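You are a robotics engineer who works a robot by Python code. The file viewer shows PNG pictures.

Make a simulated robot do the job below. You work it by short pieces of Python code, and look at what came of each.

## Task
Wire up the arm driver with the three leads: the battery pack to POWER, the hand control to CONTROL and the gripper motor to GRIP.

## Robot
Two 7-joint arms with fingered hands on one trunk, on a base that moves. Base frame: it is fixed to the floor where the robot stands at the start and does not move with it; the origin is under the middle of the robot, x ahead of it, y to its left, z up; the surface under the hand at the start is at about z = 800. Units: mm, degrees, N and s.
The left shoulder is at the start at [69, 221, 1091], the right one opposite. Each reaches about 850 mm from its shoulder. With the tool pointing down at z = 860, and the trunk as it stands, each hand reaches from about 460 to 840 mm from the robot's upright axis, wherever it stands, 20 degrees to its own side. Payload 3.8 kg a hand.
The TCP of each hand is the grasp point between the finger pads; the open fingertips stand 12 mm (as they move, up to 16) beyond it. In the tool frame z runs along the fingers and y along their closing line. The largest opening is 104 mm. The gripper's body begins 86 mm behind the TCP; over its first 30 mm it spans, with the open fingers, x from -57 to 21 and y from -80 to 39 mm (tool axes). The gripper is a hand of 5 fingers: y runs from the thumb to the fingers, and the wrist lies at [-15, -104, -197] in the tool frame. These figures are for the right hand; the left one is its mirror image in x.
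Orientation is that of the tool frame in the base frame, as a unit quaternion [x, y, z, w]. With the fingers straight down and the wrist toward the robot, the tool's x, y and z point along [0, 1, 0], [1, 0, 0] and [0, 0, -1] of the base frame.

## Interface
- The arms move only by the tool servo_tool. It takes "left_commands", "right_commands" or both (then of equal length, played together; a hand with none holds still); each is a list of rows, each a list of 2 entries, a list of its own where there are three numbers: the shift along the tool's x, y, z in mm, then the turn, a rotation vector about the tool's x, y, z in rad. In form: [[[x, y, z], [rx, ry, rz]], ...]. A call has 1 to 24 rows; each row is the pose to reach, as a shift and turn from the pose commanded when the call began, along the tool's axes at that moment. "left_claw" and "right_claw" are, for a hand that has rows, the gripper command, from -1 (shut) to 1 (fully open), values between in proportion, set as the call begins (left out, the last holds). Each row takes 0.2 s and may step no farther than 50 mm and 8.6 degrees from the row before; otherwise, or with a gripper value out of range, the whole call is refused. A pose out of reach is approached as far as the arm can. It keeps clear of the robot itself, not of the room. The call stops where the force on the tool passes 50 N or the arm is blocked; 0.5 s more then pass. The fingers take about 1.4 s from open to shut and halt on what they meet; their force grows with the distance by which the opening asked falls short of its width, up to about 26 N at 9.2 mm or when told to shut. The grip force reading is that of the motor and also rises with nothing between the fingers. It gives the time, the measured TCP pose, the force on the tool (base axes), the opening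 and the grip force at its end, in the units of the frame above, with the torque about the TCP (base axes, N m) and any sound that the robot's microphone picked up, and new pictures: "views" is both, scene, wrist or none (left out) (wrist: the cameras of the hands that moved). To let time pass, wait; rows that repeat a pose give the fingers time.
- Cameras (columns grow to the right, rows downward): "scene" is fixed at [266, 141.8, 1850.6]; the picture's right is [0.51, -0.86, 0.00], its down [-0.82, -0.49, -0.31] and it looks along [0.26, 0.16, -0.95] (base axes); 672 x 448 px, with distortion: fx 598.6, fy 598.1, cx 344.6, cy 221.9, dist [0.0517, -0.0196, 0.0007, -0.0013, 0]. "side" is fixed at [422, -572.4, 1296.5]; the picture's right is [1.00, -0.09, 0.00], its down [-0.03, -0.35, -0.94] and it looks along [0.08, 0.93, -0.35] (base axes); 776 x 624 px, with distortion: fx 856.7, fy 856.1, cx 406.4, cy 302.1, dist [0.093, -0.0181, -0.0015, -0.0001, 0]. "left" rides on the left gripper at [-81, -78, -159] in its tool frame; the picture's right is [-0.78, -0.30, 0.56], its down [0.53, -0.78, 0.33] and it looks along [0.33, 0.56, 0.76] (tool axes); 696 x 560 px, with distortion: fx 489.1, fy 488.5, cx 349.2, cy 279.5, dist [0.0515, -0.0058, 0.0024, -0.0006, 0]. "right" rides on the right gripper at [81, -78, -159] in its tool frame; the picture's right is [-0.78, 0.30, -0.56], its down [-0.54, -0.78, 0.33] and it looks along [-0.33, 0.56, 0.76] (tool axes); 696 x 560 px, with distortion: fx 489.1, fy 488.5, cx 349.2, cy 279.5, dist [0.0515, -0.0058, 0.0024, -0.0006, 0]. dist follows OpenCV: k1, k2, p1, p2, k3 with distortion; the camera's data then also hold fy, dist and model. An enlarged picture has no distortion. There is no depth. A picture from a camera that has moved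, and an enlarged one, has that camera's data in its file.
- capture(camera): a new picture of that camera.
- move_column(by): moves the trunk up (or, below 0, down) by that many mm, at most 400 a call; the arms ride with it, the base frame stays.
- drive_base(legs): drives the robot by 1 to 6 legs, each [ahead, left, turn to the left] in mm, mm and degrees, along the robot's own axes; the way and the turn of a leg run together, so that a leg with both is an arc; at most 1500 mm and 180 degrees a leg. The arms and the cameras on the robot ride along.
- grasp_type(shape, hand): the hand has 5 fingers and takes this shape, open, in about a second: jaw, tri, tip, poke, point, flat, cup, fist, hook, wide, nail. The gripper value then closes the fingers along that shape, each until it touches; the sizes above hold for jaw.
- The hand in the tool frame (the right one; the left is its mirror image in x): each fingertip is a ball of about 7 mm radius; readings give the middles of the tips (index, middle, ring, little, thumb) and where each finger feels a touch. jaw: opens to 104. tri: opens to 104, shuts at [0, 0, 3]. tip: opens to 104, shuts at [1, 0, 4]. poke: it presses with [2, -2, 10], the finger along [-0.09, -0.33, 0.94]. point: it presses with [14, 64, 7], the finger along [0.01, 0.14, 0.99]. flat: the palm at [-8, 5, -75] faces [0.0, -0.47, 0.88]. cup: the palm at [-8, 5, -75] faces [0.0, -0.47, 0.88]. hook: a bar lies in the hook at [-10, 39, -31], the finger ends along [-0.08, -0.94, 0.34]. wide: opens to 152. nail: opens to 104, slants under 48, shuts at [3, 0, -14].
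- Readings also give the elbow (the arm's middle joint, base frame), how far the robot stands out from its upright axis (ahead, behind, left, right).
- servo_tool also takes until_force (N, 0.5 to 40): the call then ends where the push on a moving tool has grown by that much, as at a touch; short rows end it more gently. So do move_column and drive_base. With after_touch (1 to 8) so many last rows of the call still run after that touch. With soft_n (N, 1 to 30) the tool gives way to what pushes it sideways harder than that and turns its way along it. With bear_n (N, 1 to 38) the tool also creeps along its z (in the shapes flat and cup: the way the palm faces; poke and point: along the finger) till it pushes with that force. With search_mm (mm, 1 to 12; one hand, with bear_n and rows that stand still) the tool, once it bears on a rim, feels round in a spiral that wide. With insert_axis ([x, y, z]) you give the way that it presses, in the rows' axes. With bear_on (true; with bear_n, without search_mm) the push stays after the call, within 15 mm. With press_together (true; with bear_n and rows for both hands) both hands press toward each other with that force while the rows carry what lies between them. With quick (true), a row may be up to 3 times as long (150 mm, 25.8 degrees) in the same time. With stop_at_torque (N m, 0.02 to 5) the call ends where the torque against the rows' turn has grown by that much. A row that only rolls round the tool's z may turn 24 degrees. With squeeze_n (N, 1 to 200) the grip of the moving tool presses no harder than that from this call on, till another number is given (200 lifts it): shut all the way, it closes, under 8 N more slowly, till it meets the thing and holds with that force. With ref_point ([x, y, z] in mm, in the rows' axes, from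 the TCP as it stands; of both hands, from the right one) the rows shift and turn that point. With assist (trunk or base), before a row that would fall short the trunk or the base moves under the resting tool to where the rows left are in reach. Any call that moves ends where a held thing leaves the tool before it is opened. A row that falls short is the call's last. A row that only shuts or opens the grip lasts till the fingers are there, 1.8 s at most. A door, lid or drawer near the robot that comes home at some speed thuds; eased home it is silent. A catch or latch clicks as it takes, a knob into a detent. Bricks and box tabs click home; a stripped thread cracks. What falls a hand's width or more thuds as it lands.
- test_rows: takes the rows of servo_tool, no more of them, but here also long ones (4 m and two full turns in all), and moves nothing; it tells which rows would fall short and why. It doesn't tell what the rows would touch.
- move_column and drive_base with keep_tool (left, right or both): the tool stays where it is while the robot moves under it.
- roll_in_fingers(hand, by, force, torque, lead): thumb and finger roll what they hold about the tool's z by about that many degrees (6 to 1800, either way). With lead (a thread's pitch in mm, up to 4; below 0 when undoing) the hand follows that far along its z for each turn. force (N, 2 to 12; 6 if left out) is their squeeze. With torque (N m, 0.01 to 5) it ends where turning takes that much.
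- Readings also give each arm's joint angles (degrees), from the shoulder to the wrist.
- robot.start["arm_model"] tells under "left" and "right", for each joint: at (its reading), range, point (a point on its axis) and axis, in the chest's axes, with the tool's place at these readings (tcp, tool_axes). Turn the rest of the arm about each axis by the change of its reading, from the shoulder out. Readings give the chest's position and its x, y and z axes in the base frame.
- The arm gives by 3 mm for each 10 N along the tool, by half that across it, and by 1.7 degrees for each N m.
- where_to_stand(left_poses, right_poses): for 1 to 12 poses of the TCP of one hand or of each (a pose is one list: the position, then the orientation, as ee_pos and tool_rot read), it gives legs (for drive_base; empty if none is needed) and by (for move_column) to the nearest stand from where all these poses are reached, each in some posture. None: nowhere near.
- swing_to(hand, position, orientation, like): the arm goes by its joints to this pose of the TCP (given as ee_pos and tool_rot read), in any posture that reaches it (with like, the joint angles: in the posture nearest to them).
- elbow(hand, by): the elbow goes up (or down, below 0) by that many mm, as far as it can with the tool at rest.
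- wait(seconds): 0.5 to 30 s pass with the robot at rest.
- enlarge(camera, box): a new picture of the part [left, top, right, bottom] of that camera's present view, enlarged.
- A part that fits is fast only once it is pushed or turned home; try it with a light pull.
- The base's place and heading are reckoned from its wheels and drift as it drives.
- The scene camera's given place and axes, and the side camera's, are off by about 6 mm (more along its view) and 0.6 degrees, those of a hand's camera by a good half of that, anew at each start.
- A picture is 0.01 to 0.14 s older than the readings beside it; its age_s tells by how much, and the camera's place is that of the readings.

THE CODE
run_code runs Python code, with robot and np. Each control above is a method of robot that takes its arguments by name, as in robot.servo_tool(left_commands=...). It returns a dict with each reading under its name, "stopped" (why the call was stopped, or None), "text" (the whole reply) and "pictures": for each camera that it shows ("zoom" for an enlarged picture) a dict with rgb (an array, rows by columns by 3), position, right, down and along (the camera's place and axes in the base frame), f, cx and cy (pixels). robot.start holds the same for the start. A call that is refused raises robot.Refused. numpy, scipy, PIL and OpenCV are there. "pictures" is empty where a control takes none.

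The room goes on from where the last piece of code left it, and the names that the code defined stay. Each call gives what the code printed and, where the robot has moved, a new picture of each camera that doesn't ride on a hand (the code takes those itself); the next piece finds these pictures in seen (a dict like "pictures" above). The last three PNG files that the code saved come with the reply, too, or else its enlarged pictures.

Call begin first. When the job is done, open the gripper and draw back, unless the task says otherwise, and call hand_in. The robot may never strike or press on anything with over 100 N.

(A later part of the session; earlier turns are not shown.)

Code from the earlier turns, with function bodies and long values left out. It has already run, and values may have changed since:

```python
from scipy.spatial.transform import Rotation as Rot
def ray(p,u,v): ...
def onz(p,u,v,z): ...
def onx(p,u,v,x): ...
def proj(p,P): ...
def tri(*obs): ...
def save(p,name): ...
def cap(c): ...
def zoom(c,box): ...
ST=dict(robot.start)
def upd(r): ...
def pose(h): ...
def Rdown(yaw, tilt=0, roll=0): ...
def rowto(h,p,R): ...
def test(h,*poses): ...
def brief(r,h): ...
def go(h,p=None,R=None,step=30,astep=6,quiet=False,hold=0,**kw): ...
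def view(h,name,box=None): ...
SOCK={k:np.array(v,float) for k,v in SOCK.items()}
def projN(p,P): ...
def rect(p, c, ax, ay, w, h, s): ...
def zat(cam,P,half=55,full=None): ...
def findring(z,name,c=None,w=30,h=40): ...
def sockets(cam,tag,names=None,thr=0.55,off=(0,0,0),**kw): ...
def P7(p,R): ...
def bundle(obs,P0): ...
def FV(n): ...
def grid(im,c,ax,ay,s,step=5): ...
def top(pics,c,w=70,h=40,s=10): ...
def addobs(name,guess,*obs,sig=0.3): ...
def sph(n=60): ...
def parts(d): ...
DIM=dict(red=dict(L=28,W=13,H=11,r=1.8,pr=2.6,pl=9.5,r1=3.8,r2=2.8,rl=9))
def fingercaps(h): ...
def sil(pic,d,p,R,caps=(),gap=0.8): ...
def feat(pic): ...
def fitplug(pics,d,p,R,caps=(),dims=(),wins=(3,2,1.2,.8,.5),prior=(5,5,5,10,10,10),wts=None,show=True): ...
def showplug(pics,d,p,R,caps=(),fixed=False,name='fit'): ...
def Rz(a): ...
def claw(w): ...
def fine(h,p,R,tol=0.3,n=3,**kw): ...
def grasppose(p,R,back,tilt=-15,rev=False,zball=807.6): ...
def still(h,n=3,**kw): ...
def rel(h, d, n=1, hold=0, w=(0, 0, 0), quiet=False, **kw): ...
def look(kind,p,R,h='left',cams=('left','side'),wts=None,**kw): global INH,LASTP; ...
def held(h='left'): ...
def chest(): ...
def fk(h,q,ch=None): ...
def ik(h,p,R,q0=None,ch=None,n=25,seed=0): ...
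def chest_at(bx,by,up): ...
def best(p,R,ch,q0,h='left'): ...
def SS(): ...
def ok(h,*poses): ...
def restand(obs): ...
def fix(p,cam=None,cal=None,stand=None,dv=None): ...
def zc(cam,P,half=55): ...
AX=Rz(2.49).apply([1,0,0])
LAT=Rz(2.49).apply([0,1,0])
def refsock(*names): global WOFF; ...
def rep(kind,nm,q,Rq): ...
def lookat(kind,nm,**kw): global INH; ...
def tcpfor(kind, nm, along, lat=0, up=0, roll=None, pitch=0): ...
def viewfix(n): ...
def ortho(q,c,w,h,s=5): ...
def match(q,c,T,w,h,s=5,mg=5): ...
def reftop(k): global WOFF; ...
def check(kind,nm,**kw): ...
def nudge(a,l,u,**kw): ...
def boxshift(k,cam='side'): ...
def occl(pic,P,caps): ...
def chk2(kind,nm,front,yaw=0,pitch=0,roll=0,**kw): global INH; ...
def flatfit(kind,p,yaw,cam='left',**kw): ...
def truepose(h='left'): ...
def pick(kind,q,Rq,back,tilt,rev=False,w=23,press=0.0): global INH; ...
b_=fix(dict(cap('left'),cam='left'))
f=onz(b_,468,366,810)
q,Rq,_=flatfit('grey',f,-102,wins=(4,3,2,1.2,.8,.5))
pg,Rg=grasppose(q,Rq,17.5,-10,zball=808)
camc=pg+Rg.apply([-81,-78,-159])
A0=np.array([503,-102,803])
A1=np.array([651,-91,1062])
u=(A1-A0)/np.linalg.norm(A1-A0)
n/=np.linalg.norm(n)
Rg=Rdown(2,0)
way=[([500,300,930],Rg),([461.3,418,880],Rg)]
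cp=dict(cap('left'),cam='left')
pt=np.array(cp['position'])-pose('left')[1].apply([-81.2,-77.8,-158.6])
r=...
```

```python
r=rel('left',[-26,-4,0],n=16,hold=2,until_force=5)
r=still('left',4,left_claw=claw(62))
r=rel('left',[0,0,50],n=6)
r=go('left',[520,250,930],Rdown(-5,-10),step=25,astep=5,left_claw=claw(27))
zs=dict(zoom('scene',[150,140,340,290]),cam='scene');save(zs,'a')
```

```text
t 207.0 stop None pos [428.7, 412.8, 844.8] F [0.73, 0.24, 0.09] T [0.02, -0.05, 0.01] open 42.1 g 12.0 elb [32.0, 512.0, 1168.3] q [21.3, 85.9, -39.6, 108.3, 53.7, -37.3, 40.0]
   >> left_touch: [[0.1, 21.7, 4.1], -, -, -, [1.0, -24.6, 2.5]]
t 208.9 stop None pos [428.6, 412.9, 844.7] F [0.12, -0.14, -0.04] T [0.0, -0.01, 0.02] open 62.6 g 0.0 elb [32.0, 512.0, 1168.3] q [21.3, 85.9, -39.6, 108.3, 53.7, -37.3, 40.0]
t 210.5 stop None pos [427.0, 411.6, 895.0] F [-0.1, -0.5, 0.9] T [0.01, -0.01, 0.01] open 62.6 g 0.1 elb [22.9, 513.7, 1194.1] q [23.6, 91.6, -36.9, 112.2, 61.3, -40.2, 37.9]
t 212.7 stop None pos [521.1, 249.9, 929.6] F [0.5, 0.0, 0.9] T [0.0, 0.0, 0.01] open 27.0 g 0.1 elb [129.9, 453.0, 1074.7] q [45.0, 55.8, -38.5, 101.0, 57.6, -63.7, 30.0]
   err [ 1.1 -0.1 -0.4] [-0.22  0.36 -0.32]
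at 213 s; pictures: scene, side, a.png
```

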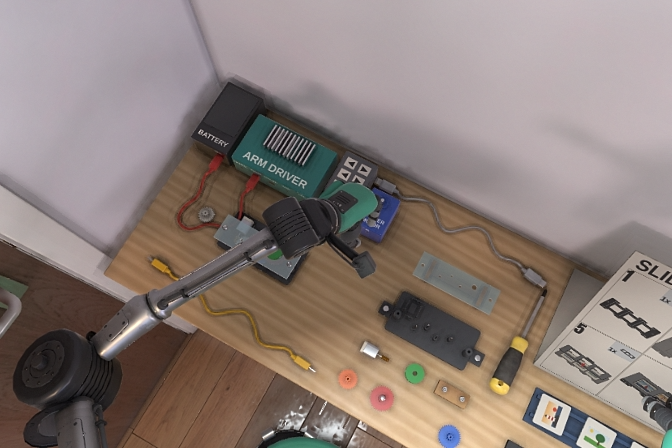

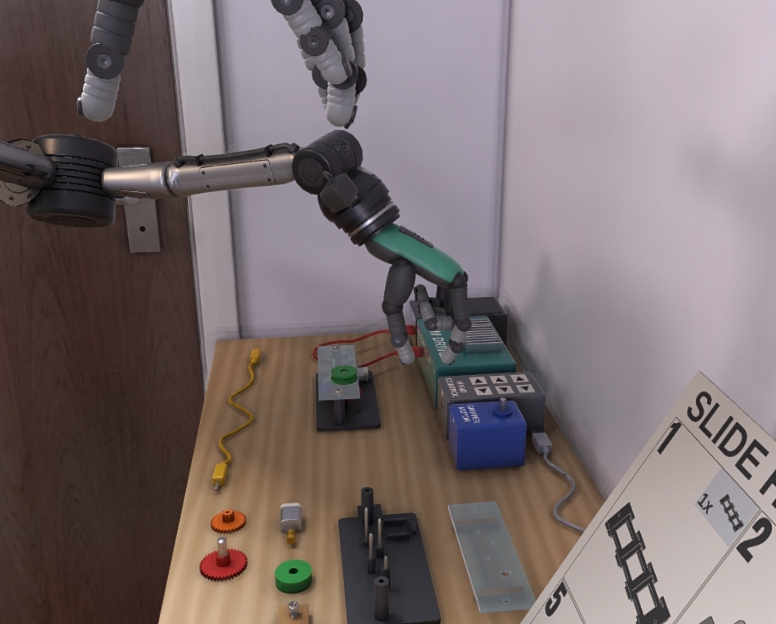

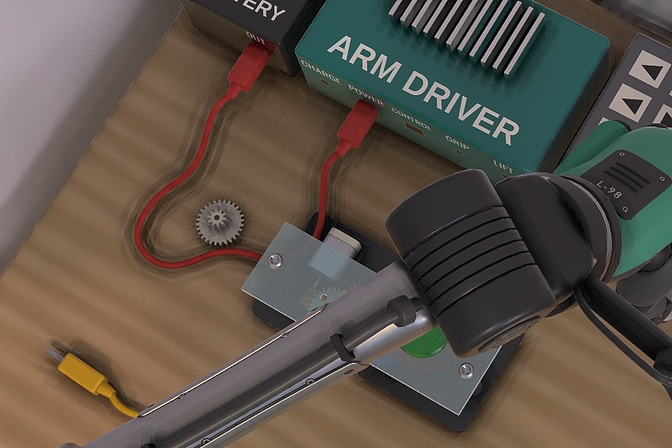

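```python
r=go('left',[620,10,875],Rdown(-9,-12),step=20,astep=5,hold=2)
q,Rq,_=flatfit('grey',[636,-47.7],-98.9,show=False)
res_=pick('grey',q,Rq,16.5,-10,w=26)
if res_:
    r=rel('left',[0,6,20],n=5,hold=2)
    qq,Rqq=held();pics=[zc('left',qq,90)]
    q,Rq,d=fitplug(pics,DIM['grey'],qq,Rqq,caps=fingercaps('left'),prior=(3,3,1,5,5,5))
```

```text
t 216.2 stop None pos [618.2, 9.8, 876.0] F [0.72, 0.02, -0.14] T [0.02, -0.01, 0.0] open 27.0 g 0.0 elb [249.9, 259.6, 1049.9] q [61.5, 12.4, -53.3, 63.0, 38.2, -59.0, 34.5]
   err [-1.8 -0.2  1. ] [0.27 0.03 0.18]
plug front [635.96 -48.95 806.3 ] ypr [-98.85   0.    -0.  ] tip [634.05 -61.2  806.3 ] med 0.041 {}
t 217.9 stop None pos [640.8, -29.3, 828.0] F [0.29, 0.16, 0.0] T [0.0, 0.0, 0.0] open 26.3 g 0.0 elb [259.8, 187.8, 1062.7] q [65.0, -1.2, -55.1, 39.1, 36.4, -48.4, 30.1]
   err [1.61 2.12 0.58] [-0.08  0.03 -0.19]
plug front [636.31 -49.37 806.3 ] ypr [-99.02   0.     0.  ] tip [634.36 -61.62 806.3 ] med 0.043 {}
delta [ -1.49  -1.06 -15.48]
t 220.8 stop None pos [639.3, -31.8, 814.4] F [-0.2, 0.2, 1.0] T [-0.02, -0.02, 0.01] open 26.3 g 0.1 elb [257.4, 188.8, 1066.9] q [65.4, -1.7, -58.1, 36.7, 38.4, -45.9, 30.8]
t 222.8 stop stopped in row 7 (left hand): the force on the tool changed by as much as was asked; the commanded pose now lies on the row's line, as far along as the tool got pos [639.1, -30.9, 812.4] F [0.2, 0.7, 1.1] T [0.0, 0.04, -0.01] open 26.6 g 0.1 elb [258.6, 185.4, 1062.0] q [65.5, -1.8, -58.4, 36.4, 38.6, -45.6, 30.7]
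   >> left_touch: [-, -, -, -, [5.9, -22.4, 12.2]]
   >> stopped in row 7 (left hand): the force on the tool changed by as much as was asked; the commanded pose now lies on the row's line, as far along as the tool got
t 225.1 stop None pos [640.4, -31.7, 812.5] F [0.02, 0.02, 0.59] T [0.01, 0.02, -0.01] open 12.8 g 11.8 elb [260.0, 184.3, 1066.1] q [65.6, -1.9, -58.4, 35.9, 38.8, -45.4, 30.5]
   >> left_touch: [[0.1, 9.5, 2.4], -, -, -, [0.4, -6.6, 2.8]]
t 226.5 stop None pos [639.9, -25.9, 832.8] F [-0.46, -0.03, -0.03] T [-0.04, 0.0, -0.02] open 12.8 g 11.7 elb [260.8, 201.4, 1062.6] q [65.5, 1.2, -57.8, 42.4, 38.3, -49.2, 32.0]
   >> left_touch: [[0.3, 9.3, 2.8], -, -, -, [-0.5, -7.0, 3.4]]
plug front [636.44 -43.02 825.63] ypr [-100.21    0.13   -1.69] tip [634.24 -55.23 825.6 ] med 0.03 {}
at 227 s; pictures: scene, side, fit.png
```

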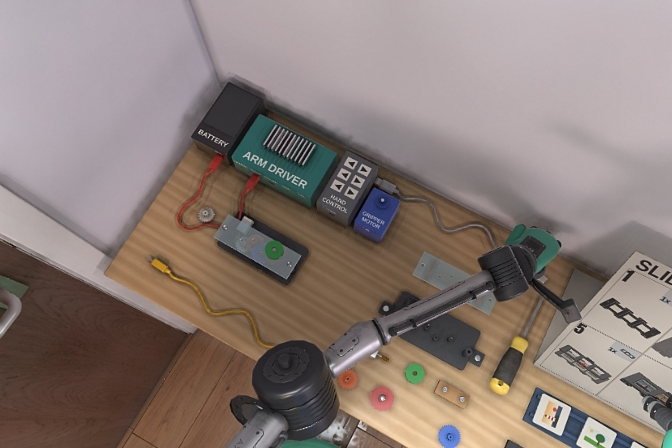

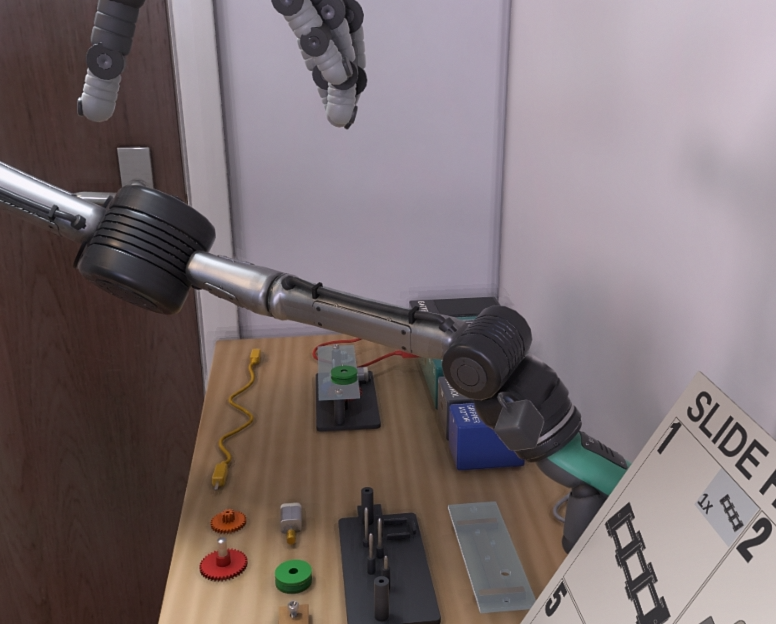

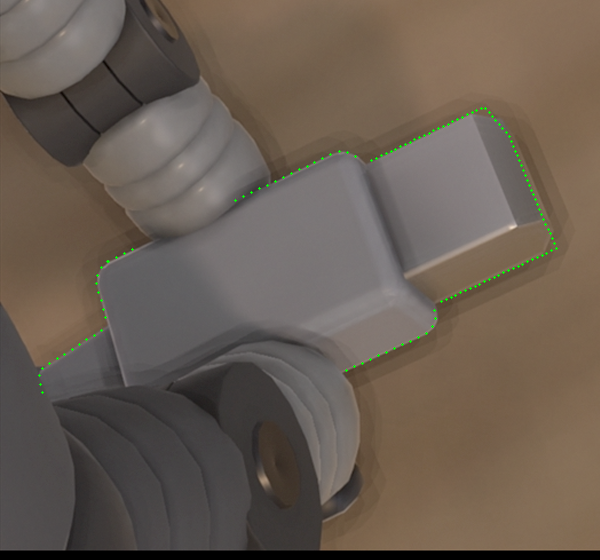

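```python
pt,Rt=pose('left');INH=(Rt.inv().apply(q-pt),Rt.inv()*Rq)
way=[([632,10,910],Rdown(-5,-15)),([628,55,1010],Rdown(0,-25)),([625,100,1090],Rdown(0,-35))]
if ok('left',*way):
    for w in way:
        r=go('left',*w,step=10,astep=3)
        if r['stopped']:break
```

```text
t 228.7 stop None pos [631.3, 9.7, 910.8] F [-0.5, 0.0, -0.2] T [-0.03, -0.01, 0.0] open 13.0 g 11.7 elb [259.3, 260.9, 1066.0] q [64.8, 12.2, -52.3, 62.2, 40.5, -60.8, 38.0]
   >> left_touch: [[-1.3, 9.3, 4.0], -, -, -, [-1.1, -7.4, 2.6]]
   err [-0.7 -0.3  0.8] [-0.2   0.26  0.06]
t 231.3 stop None pos [628.4, 55.2, 1009.5] F [0.5, 0.8, -0.6] T [-0.01, -0.03, 0.0] open 13.0 g 11.8 elb [250.4, 312.5, 1080.1] q [66.1, 21.4, -44.0, 74.5, 48.1, -67.7, 42.7]
   >> left_touch: [[-0.5, 9.3, 2.1], -, -, -, [-1.4, -6.5, 3.1]]
   err [ 0.4  0.2 -0.5] [ 0.25 -0.25 -0.03]
t 233.7 stop None pos [624.9, 99.9, 1089.5] F [0.1, 0.5, -0.6] T [-0.02, -0.01, 0.02] open 13.0 g 11.7 elb [247.7, 337.7, 1096.1] q [67.7, 26.4, -34.4, 76.5, 59.1, -71.8, 39.8]
   >> left_touch: [[-0.8, 8.3, 2.9], -, -, -, [-1.0, -6.2, 3.4]]
   err [-0.1 -0.1 -0.5] [0.13 0.   0.  ]
at 234 s; pictures: scene, side
```

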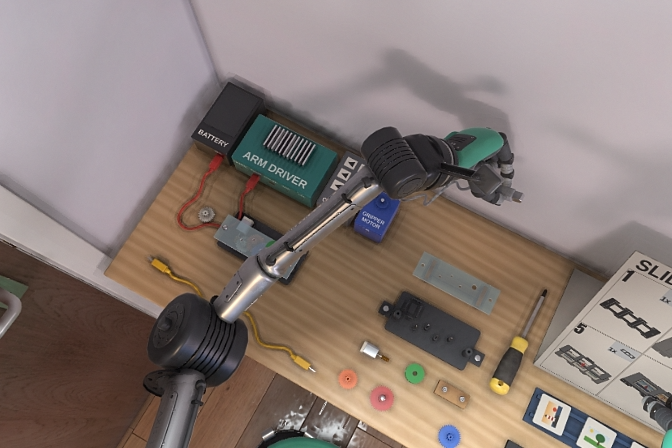

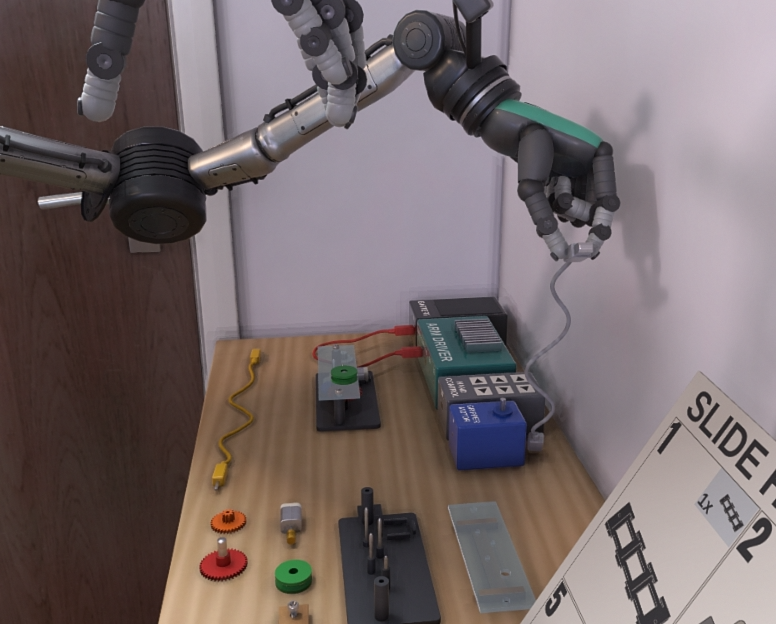

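```python
way=[([622,120,1135],Rdown(0,-35)),([615,140,1200],Rdown(5,-35))]
if ok('left',*way):
    for w in way:
        r=go('left',*w,step=5,astep=3,hold=2)
        if r['stopped']:break
r=upd(robot.wait(seconds=2))
for t in [([440,250,1190],Rdown(90,-25)),([450,250,1160],Rdown(100,-15)),([460,270,1150],Rdown(110,-15)),([440,240,1150],Rdown(80,-20))]:
    print(t[0],ok('left',([540,190,1200],Rdown(40,-30)),t))
```

```text
t 237.4 stop None pos [620.8, 120.0, 1136.2] F [-0.52, 0.03, 0.06] T [-0.02, 0.02, 0.01] open 12.5 g 11.3 elb [254.2, 343.5, 1116.5] q [72.6, 28.0, -33.1, 75.6, 62.4, -75.9, 39.2]
   >> left_touch: [[-1.8, 9.3, 3.4], -, -, -, [-0.7, -6.9, 2.8]]
   err [-1.2  0.   1.2] [-0.38 -0.26  0.25]
t 240.7 stop None pos [617.1, 140.7, 1198.0] F [0.08, 0.4, 0.08] T [0.01, 0.01, -0.03] open 12.5 g 11.6 elb [257.1, 347.6, 1150.9] q [79.8, 28.4, -32.3, 74.6, 60.8, -82.6, 44.4]
   >> left_touch: [[-0.8, 8.4, 3.6], -, -, -, [-1.9, -8.0, 3.1]]
   err [ 2.1  0.7 -2. ] [ 0.06  0.33 -0.18]
[440, 250, 1190] True
[450, 250, 1160] True
[460, 270, 1150] True
[440, 240, 1150] True
at 243 s; pictures: scene, side
```

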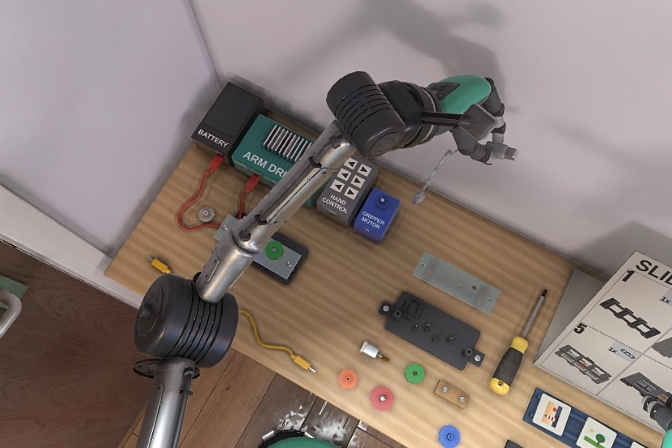

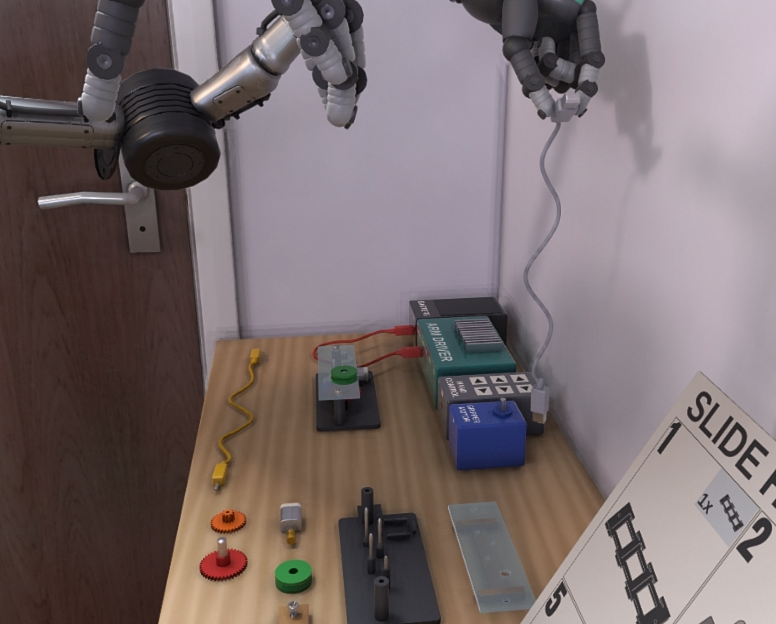

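```python
way=[([540,175,1205],Rdown(30,-32)),([470,215,1195],Rdown(75,-28)),([428,240,1170],Rdown(115,-20))]
if ok('left',*way):
    for w in way:
        r=go('left',*w,step=7,astep=2.5)
        if r['stopped'] or 'out of reach' in r['text']:break
r=upd(robot.wait(seconds=3))
```

```text
t 248.9 stop None pos [538.4, 175.2, 1205.3] F [-0.2, 0.2, -0.8] T [-0.03, -0.03, 0.0] open 13.1 g 11.6 elb [227.6, 395.2, 1137.8] q [75.0, 39.9, -33.6, 104.5, 48.7, -97.6, 78.4]
   >> left_touch: [[-0.7, 7.8, 2.7], -, -, -, [-0.6, -8.4, 3.0]]
   err [-1.6  0.2  0.3] [0.14 0.03 0.  ]
t 253.8 stop None pos [471.7, 215.3, 1194.1] F [-0.4, -0.3, 0.1] T [-0.03, 0.02, 0.0] open 13.4 g 11.7 elb [200.1, 422.9, 1267.3] q [113.1, 49.1, -81.5, 113.8, 63.4, -115.5, 135.4]
   >> left_touch: [[-0.8, 8.6, 2.9], -, -, -, [0.5, -7.9, 3.4]]
   err [ 1.7  0.3 -0.9] [-0.12  0.22 -0.08]
t 257.6 stop None pos [426.3, 238.7, 1171.0] F [-0.7, -0.5, -0.4] T [0.03, -0.01, 0.01] open 13.1 g 11.7 elb [179.4, 361.0, 1380.6] q [143.9, 33.0, -122.8, 101.1, 102.7, -115.1, 171.2]
   >> left_touch: [[-0.6, 7.9, 3.4], -, -, -, [-0.6, -8.0, 3.4]]
   err [-1.7 -1.3  1. ] [-0.24 -0.35  0.04]
at 261 s; pictures: scene, side
```

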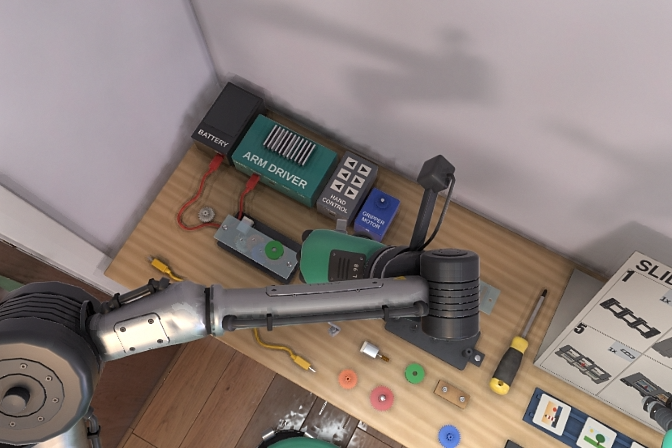

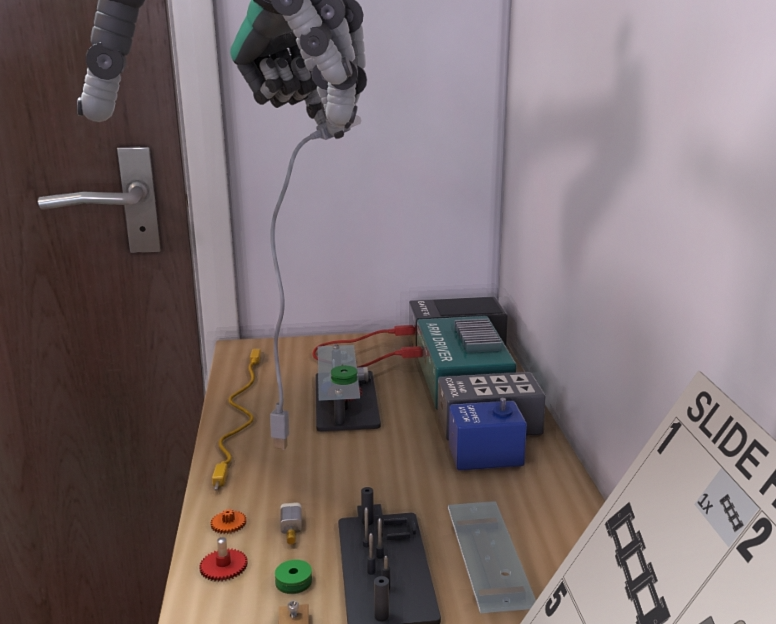

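```python
s_,d_=SS();tp,e_=tri((s_,334,331),(d_,280,447));print(tp,e_)
pics=[zc('side',tp+[0,0,20]),zc('scene',tp+[0,0,20],45)]
save(pics[0],'a');save(pics[1],'b')
```

```text
[368.01 215.33 847.17] [2.09, 2.09]
at 264 s; pictures: a.png, b.png
```

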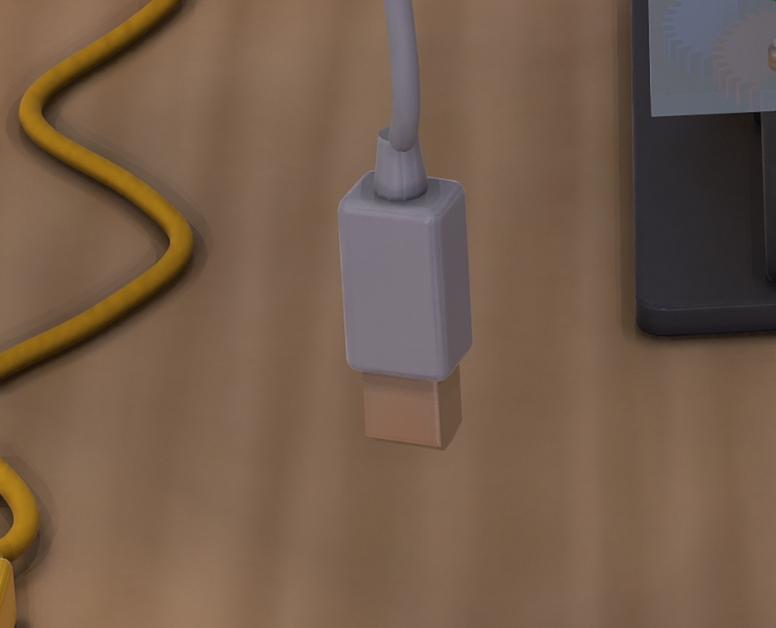

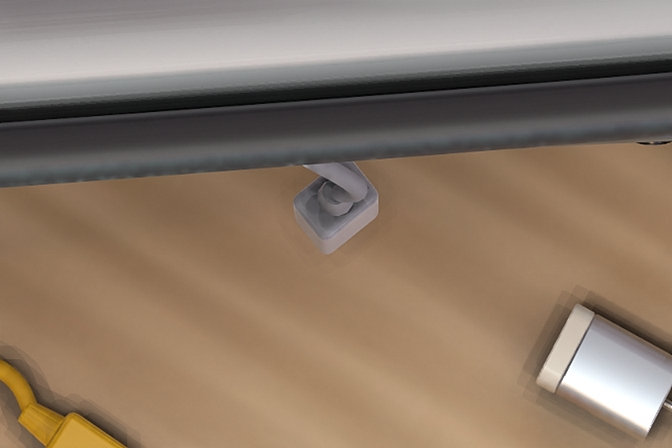

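```python
way=[([430,246,1128],Rdown(115,-20)),([452,300,1100],Rdown(113,-18)),([478,365,1040],Rdown(108,-15)),([492,420,950],Rdown(100,-12))]
ims=[]
if ok('left',*way):
    for w in way:
        r=go('left',*w,step=7,astep=2.5)
        ims.append(zc('side',[385,250,830],70)['rgb'][::2,::2])
        if r['stopped'] or 'out of reach' in r['text']:break
save(np.hstack(ims),'a')
```

```text
t 265.7 stop None pos [429.4, 247.8, 1127.3] F [0.0, -1.0, 0.8] T [0.0, -0.01, 0.03] open 13.1 g 12.0 elb [177.0, 343.4, 1394.8] q [147.4, 28.8, -134.6, 103.8, 106.0, -104.0, 172.6]
   >> left_touch: [[-0.6, 8.4, 3.3], -, -, -, [0.0, -7.9, 2.5]]
   err [-0.6  1.8 -0.7] [ 0.16 -0.14  0.24]
t 268.2 stop None pos [452.8, 297.5, 1100.8] F [-0.4, 0.1, -0.2] T [0.03, -0.04, -0.03] open 12.7 g 11.8 elb [174.5, 370.5, 1374.2] q [145.8, 33.9, -140.0, 101.8, 99.8, -99.4, 164.5]
   >> left_touch: [[-0.5, 8.6, 3.0], -, -, -, [-1.0, -8.2, 2.3]]
   err [ 0.8 -2.5  0.8] [-0.17 -0.02  0.23]
t 271.4 stop None pos [478.0, 366.5, 1040.6] F [-0.6, -0.4, -0.4] T [0.03, 0.0, -0.05] open 12.0 g 11.6 elb [182.5, 422.4, 1307.4] q [132.1, 47.5, -132.6, 98.2, 81.5, -99.5, 153.0]
   >> left_touch: [[-0.7, 8.4, 3.8], -, -, -, [-0.6, -7.7, 3.0]]
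   err [0.  1.5 0.6] [ 0.33  0.06 -0.32]
t 275.2 stop None pos [492.8, 419.1, 950.6] F [-0.2, 0.5, -0.9] T [-0.01, 0.04, -0.01] open 12.9 g 11.4 elb [175.7, 453.7, 1235.8] q [114.8, 56.8, -123.3, 94.0, 66.2, -92.0, 141.5]
   >> left_touch: [[-0.5, 9.0, 3.2], -, -, -, [0.2, -8.4, 3.0]]
   err [ 0.8 -0.9  0.6] [-0.28  0.11  0.24]
at 275 s; pictures: scene, side, a.png
```

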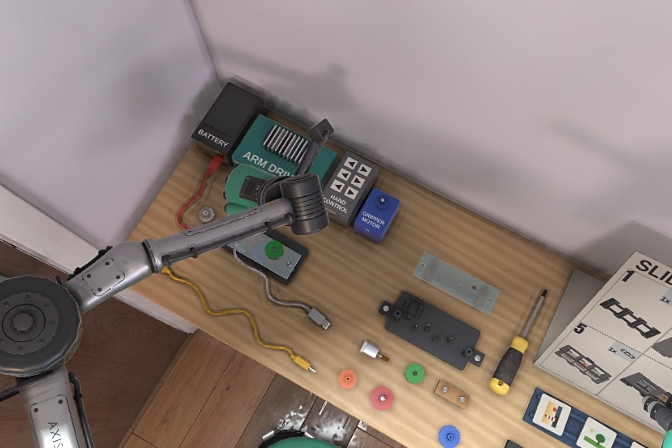

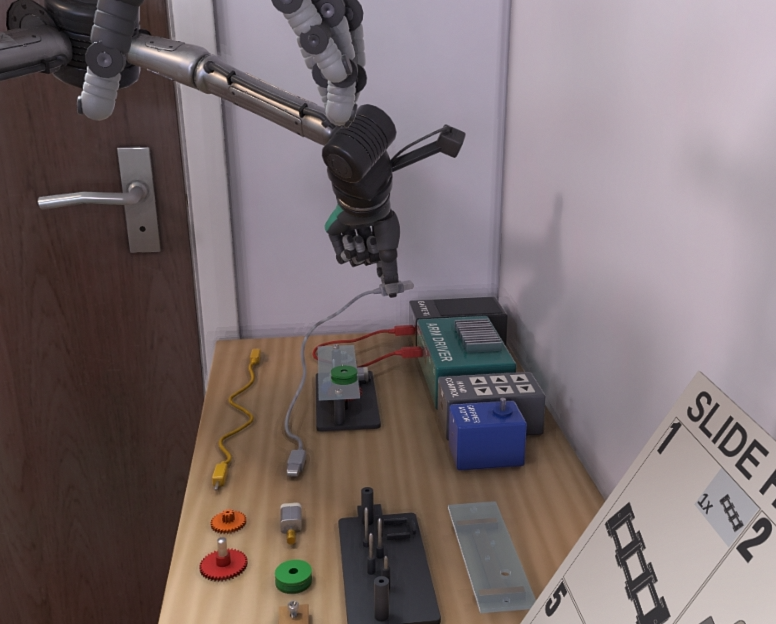

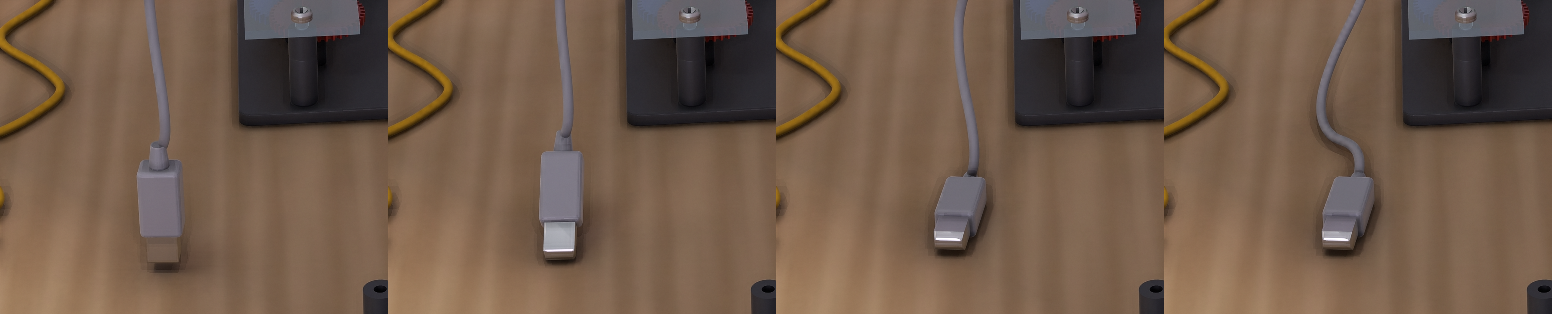

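```python
r=go('left',[497,450,885],Rdown(92.5,-8),step=7,astep=2.5,hold=2)
e,q,Rq=check('grey','CONTROL',wins=(4,3,2,1.2,.8,.5))
```

```text
t 278.4 stop None pos [496.6, 450.4, 882.9] F [-0.37, 0.08, -0.39] T [-0.01, -0.02, 0.0] open 12.9 g 11.4 elb [174.7, 458.2, 1205.1] q [108.1, 58.0, -124.7, 88.9, 61.6, -82.0, 132.7]
   >> left_touch: [[-0.5, 8.0, 2.9], -, -, -, [0.1, -8.6, 3.0]]
   err [-0.4  0.4 -2.1] [ 0.19 -0.37 -0.19]
top DRVb 0.98 [-0.61  0.46  0.14]
plug front [512.11 453.85 872.56] ypr [ 4.82  5.1  -9.06] tip [524.42 454.89 871.46] med 0.116 {}
in hand [-13.97   2.79  12.52]
tip: along -16.65 lat 2.53 up 42.69 | front: along -28.99 lat 2.03 up 43.79 ypr [ 2.33  5.1  -9.06]
at 278 s; pictures: scene, side, fit.png
```

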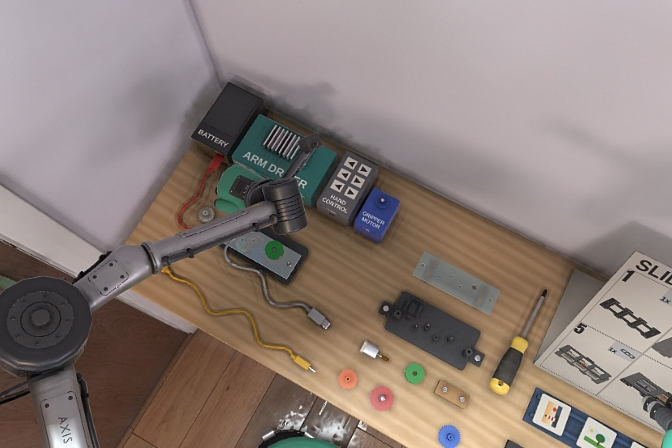

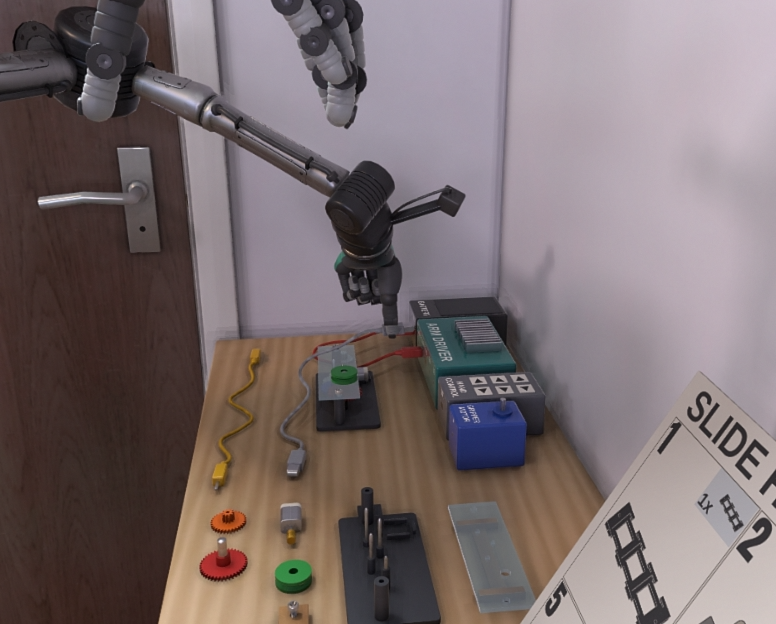

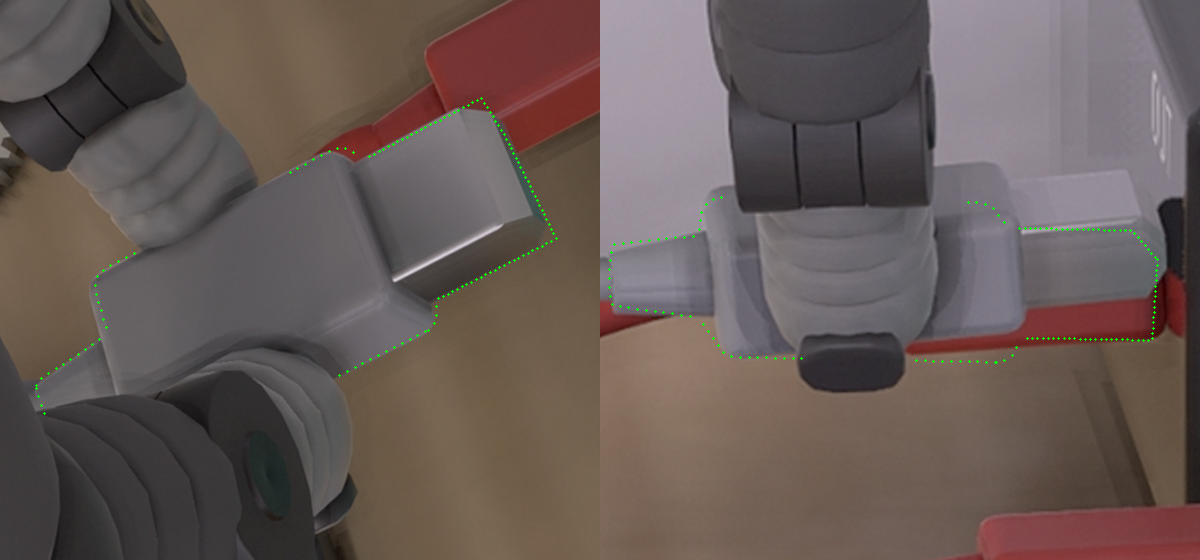

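```python
_parts=parts
def parts(d):
    b,pin,rl=_parts(d)
    if 'cl' in d:
        pin=np.array([[x,y,z] for x in(0,d['pl']-d['cl']) for y in(d['pw']/2,-d['pw']/2) for z in(d['ph']/2,-d['ph']/2)]+[[d['pl'],y*(d['pw']/2-d['cw']),z*(d['ph']/2-d['ch'])] for y in(1,-1) for z in(1,-1)],float)
    return [b,pin,rl]
DIM['grey'].update(cl=2.2,cw=1.0,ch=1.2,ph=7.8)
pt,Rt=pose('left');INH=(np.array([-15.5,0.3,9.0]),Rt.inv()*Rot.from_euler('ZYX',[2.5,-3,-1.5],degrees=True))
p,R=tcpfor('grey','CONTROL',-9,lat=-3,up=14,roll=0);r=go('left',p,R,step=4,astep=2,hold=2,until_force=4)
e,q,Rq=check('grey','CONTROL',wins=(3,2,1.2,.8,.5))
```

```text
t 280.9 stop None pos [503.6, 446.3, 850.2] F [0.12, 0.27, -0.21] T [-0.01, 0.01, 0.0] open 12.9 g 11.3 elb [197.5, 439.6, 1188.3] q [101.4, 53.1, -121.9, 81.9, 61.9, -81.6, 131.1]
   >> left_touch: [[-1.6, 8.0, 3.3], -, -, -, [-0.4, -8.0, 3.2]]
   err [-0.68 -1.23  0.07] [-0.51  0.06 -0.06]
top DRVb 0.98 [-0.94 -0.06  0.03]
plug front [520.   448.97 842.82] ypr [0.83 1.16 1.65] tip [532.39 449.15 842.56] med 0.047 {}
in hand [-15.73   1.88   8.91]
tip: along -8.94 lat -3.55 up 13.80 | front: along -21.33 lat -3.19 up 14.05 ypr [-1.66  1.16  1.65]
at 281 s; pictures: scene, side, fit.png
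```

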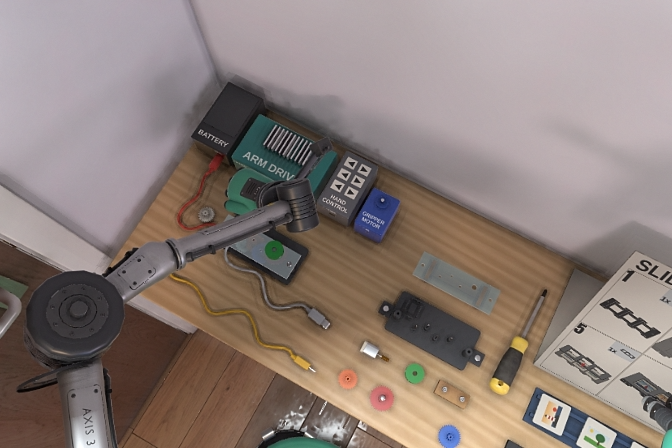

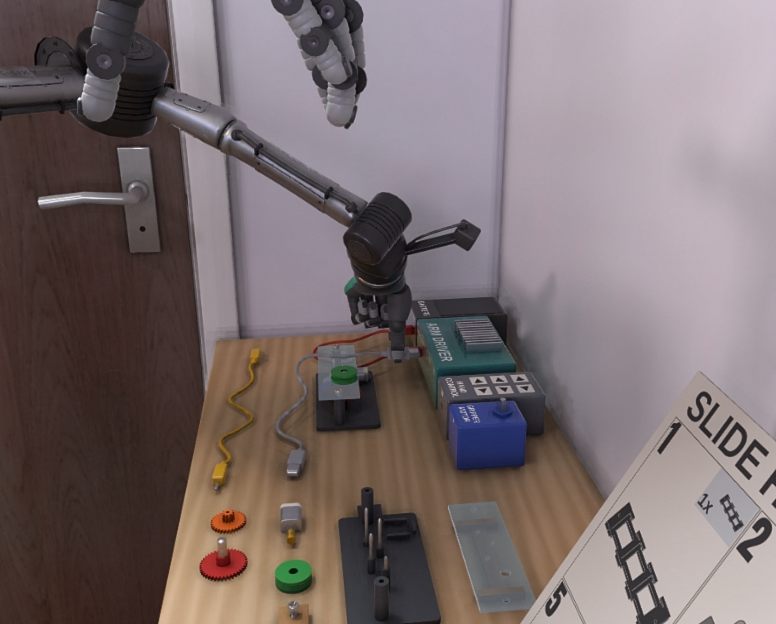

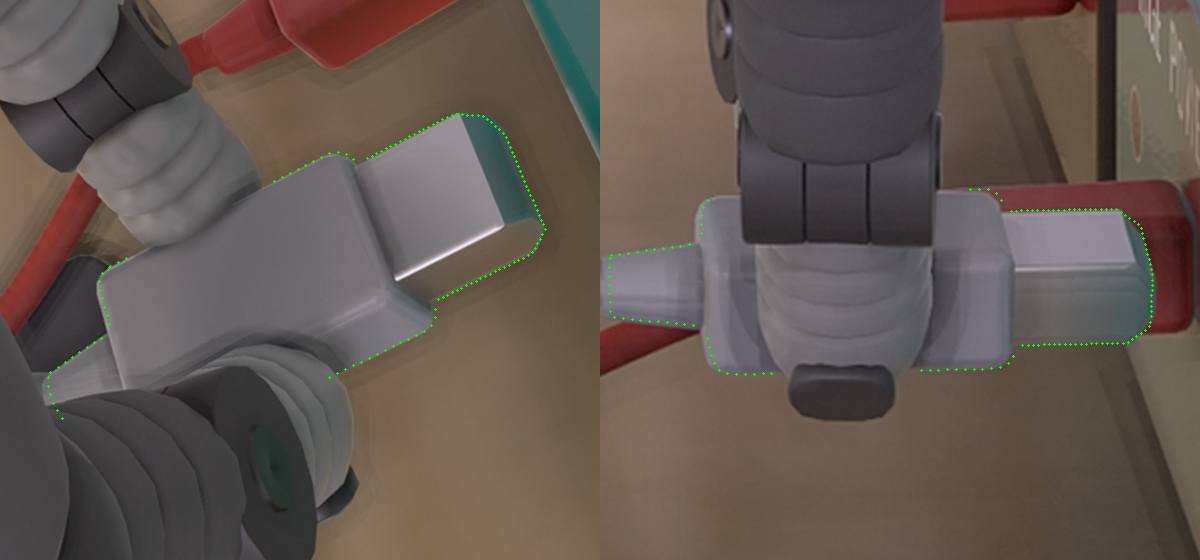

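```python
def align(kind,nm,q,Rq,along,lat=0,up=0,roll=0,n=4,rot=True,**kw):
    # one step from the commanded pose that takes the measured plug to the place asked
    Rp=Rot.from_euler('ZYX',[2.49,0,roll],degrees=True) if roll is not None else Rot.from_euler('ZYX',[2.49,0,(Rz(-2.49)*Rq).as_euler('ZYX',degrees=True)[2]],degrees=True)
    dR=Rp*Rq.inv() if rot else Rot.identity()
    tip=q+Rq.apply([DIM[kind]['pl'],0,0]);goal=SOCK[nm]+AX*along+LAT*lat+np.array([0,0,up])
    Rt=pose('left')[1];arm=Rt.apply(INH[0])+tip-q
    d=goal-tip-(dR.apply(arm)-arm)
    return rel('left',d,w=np.degrees(dR.as_rotvec()),n=n,hold=2,**kw)
r=align('grey','CONTROL',q,Rq,-5,lat=-1,n=8,until_force=4)
e,q,Rq=check('grey','CONTROL',show=False)
r=align('grey','CONTROL',q,Rq,-2)
e,q,Rq=check('grey','CONTROL')
save(zc('side',SOCK['CONTROL']-[50,0,0],80),'a')
```

```text
t 283.1 stop None pos [506.9, 449.8, 835.8] F [-0.12, 0.23, -0.55] T [0.02, 0.03, 0.03] open 12.9 g 12.2 elb [200.7, 438.4, 1178.1] q [99.1, 52.3, -121.2, 79.3, 62.4, -79.6, 132.5]
   >> left_touch: [[-0.8, 8.2, 3.1], -, -, -, [-0.6, -7.9, 3.1]]
top DRVb 0.98 [-1.21  1.15  0.62]
plug front [523.33 451.24 828.75] ypr [2.11 1.57 2.97] tip [535.72 451.69 828.41] med 0.07 {}
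in hand [-15.63   0.31   8.79]
tip: along -5.51 lat -1.15 up -0.36 | front: along -17.90 lat -1.07 up -0.02 ypr [-0.38  1.57  2.97]
t 284.5 stop None pos [511.1, 449.7, 836.0] F [-0.01, -0.13, 0.05] T [-0.01, 0.01, 0.01] open 12.9 g 11.2 elb [193.7, 443.8, 1178.5] q [98.8, 53.9, -120.0, 79.3, 63.4, -77.1, 132.1]
   >> left_touch: [[-0.6, 7.0, 3.9], -, -, -, [0.0, -8.1, 2.4]]
top DRVb 0.98 [-2.06  1.25  0.61]
plug front [526.95 452.1  828.84] ypr [ 3.04  0.34 -1.56] tip [539.34 452.76 828.77] med 0.051 {}
in hand [-14.92   1.54   9.14]
tip: along -1.84 lat -0.24 up 0.00 | front: along -14.24 lat -0.36 up 0.07 ypr [ 0.55  0.34 -1.56]
at 285 s; pictures: scene, side, fit.png, a.png
```

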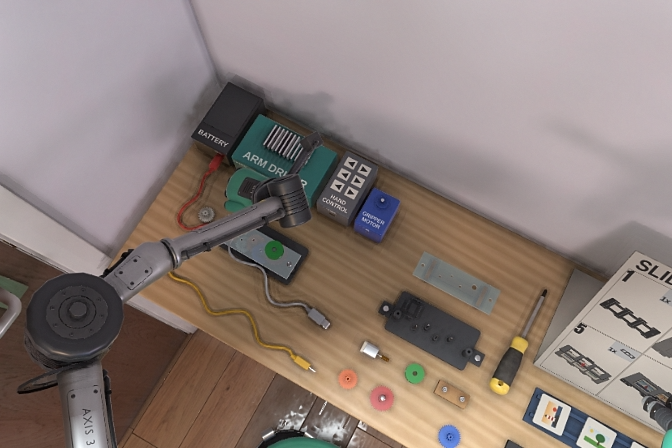

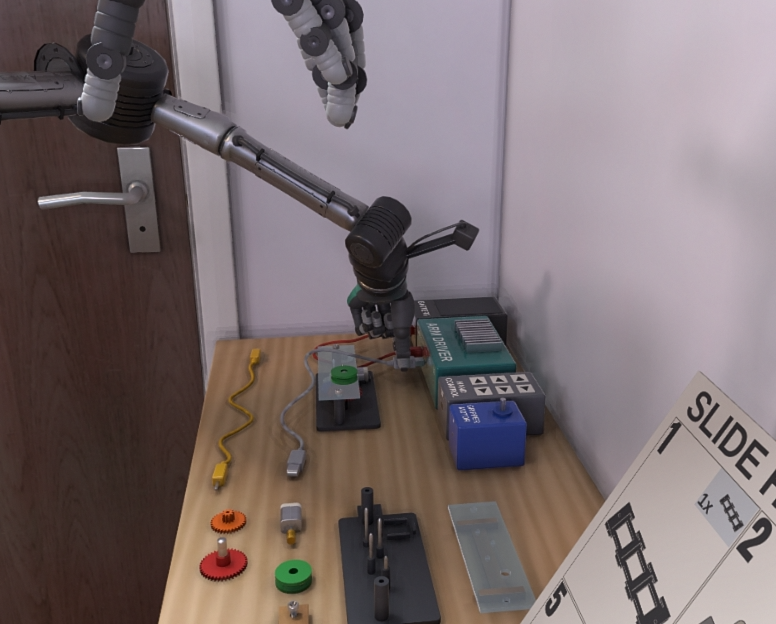

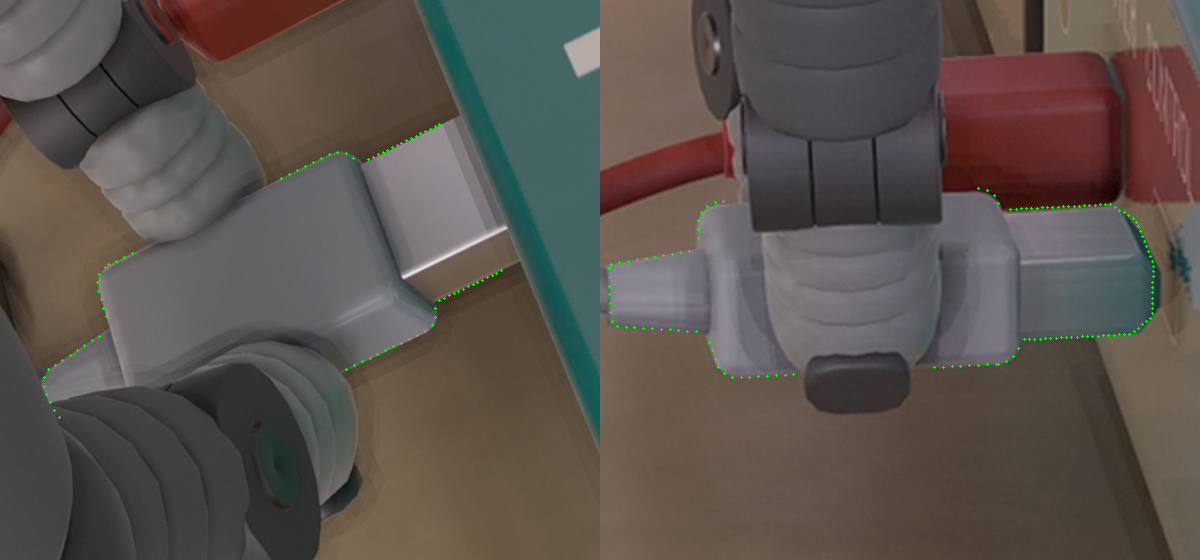

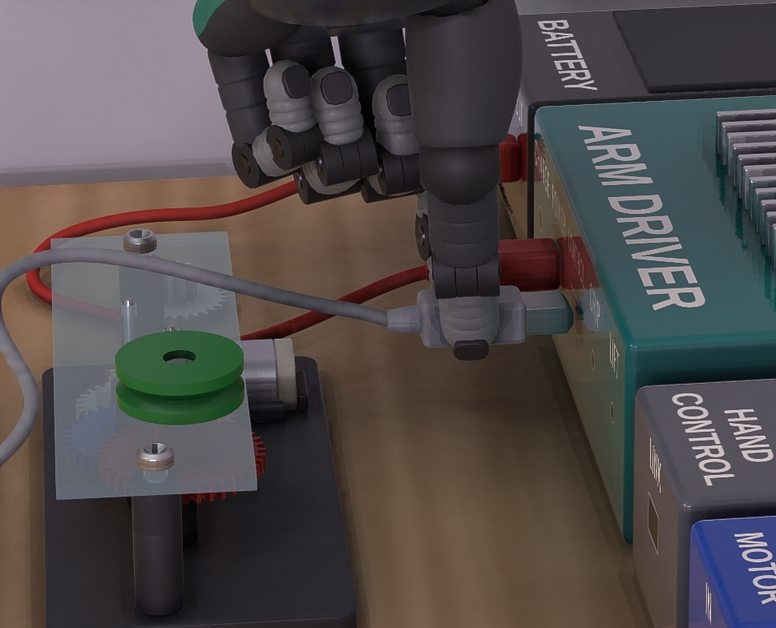

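```python
r=nudge(3.5,0.5,0,n=6,w=(0.8,0,0),until_force=8)
r=nudge(6,-1.2,0,n=9,hold=2,until_force=14)
q,Rq=chk2('grey','CONTROL',-8,0,0,0,wins=(3,2,1.2,.8,.5))
```

```text
t 286.6 stop None pos [513.4, 451.7, 837.0] F [-0.2, -0.4, 0.3] T [-0.02, 0.0, -0.05] open 12.9 g 12.1 elb [198.4, 438.6, 1176.3] q [98.6, 53.3, -120.0, 78.7, 62.9, -77.2, 132.3]
   >> left_touch: [[-0.6, 7.9, 2.8], -, -, -, [0.0, -8.7, 3.9]]
t 288.9 stop None pos [516.6, 450.2, 836.2] F [-7.01, 1.12, 1.35] T [0.01, 0.04, 0.07] open 11.0 g 26.2 elb [199.8, 437.8, 1178.2] q [98.1, 52.3, -119.6, 77.2, 63.3, -77.4, 131.8]
   >> left_touch: [[-1.1, 9.5, 2.6], -, -, -, [-0.3, -7.3, 2.4]]
top DRVb 0.98 [-0.02  0.43  0.17]
plug front [531.44 453.   828.91] ypr [ 2.46  1.21 -1.31] tip [543.83 453.54 828.65] med 0.053 {}
in hand [-13.89   1.93   9.2 ]
tip: along 2.68 lat 0.34 up -0.12 | front: along -9.72 lat 0.35 up 0.14 ypr [-0.03  1.21 -1.31]
at 289 s; pictures: scene, side, fit.png
```

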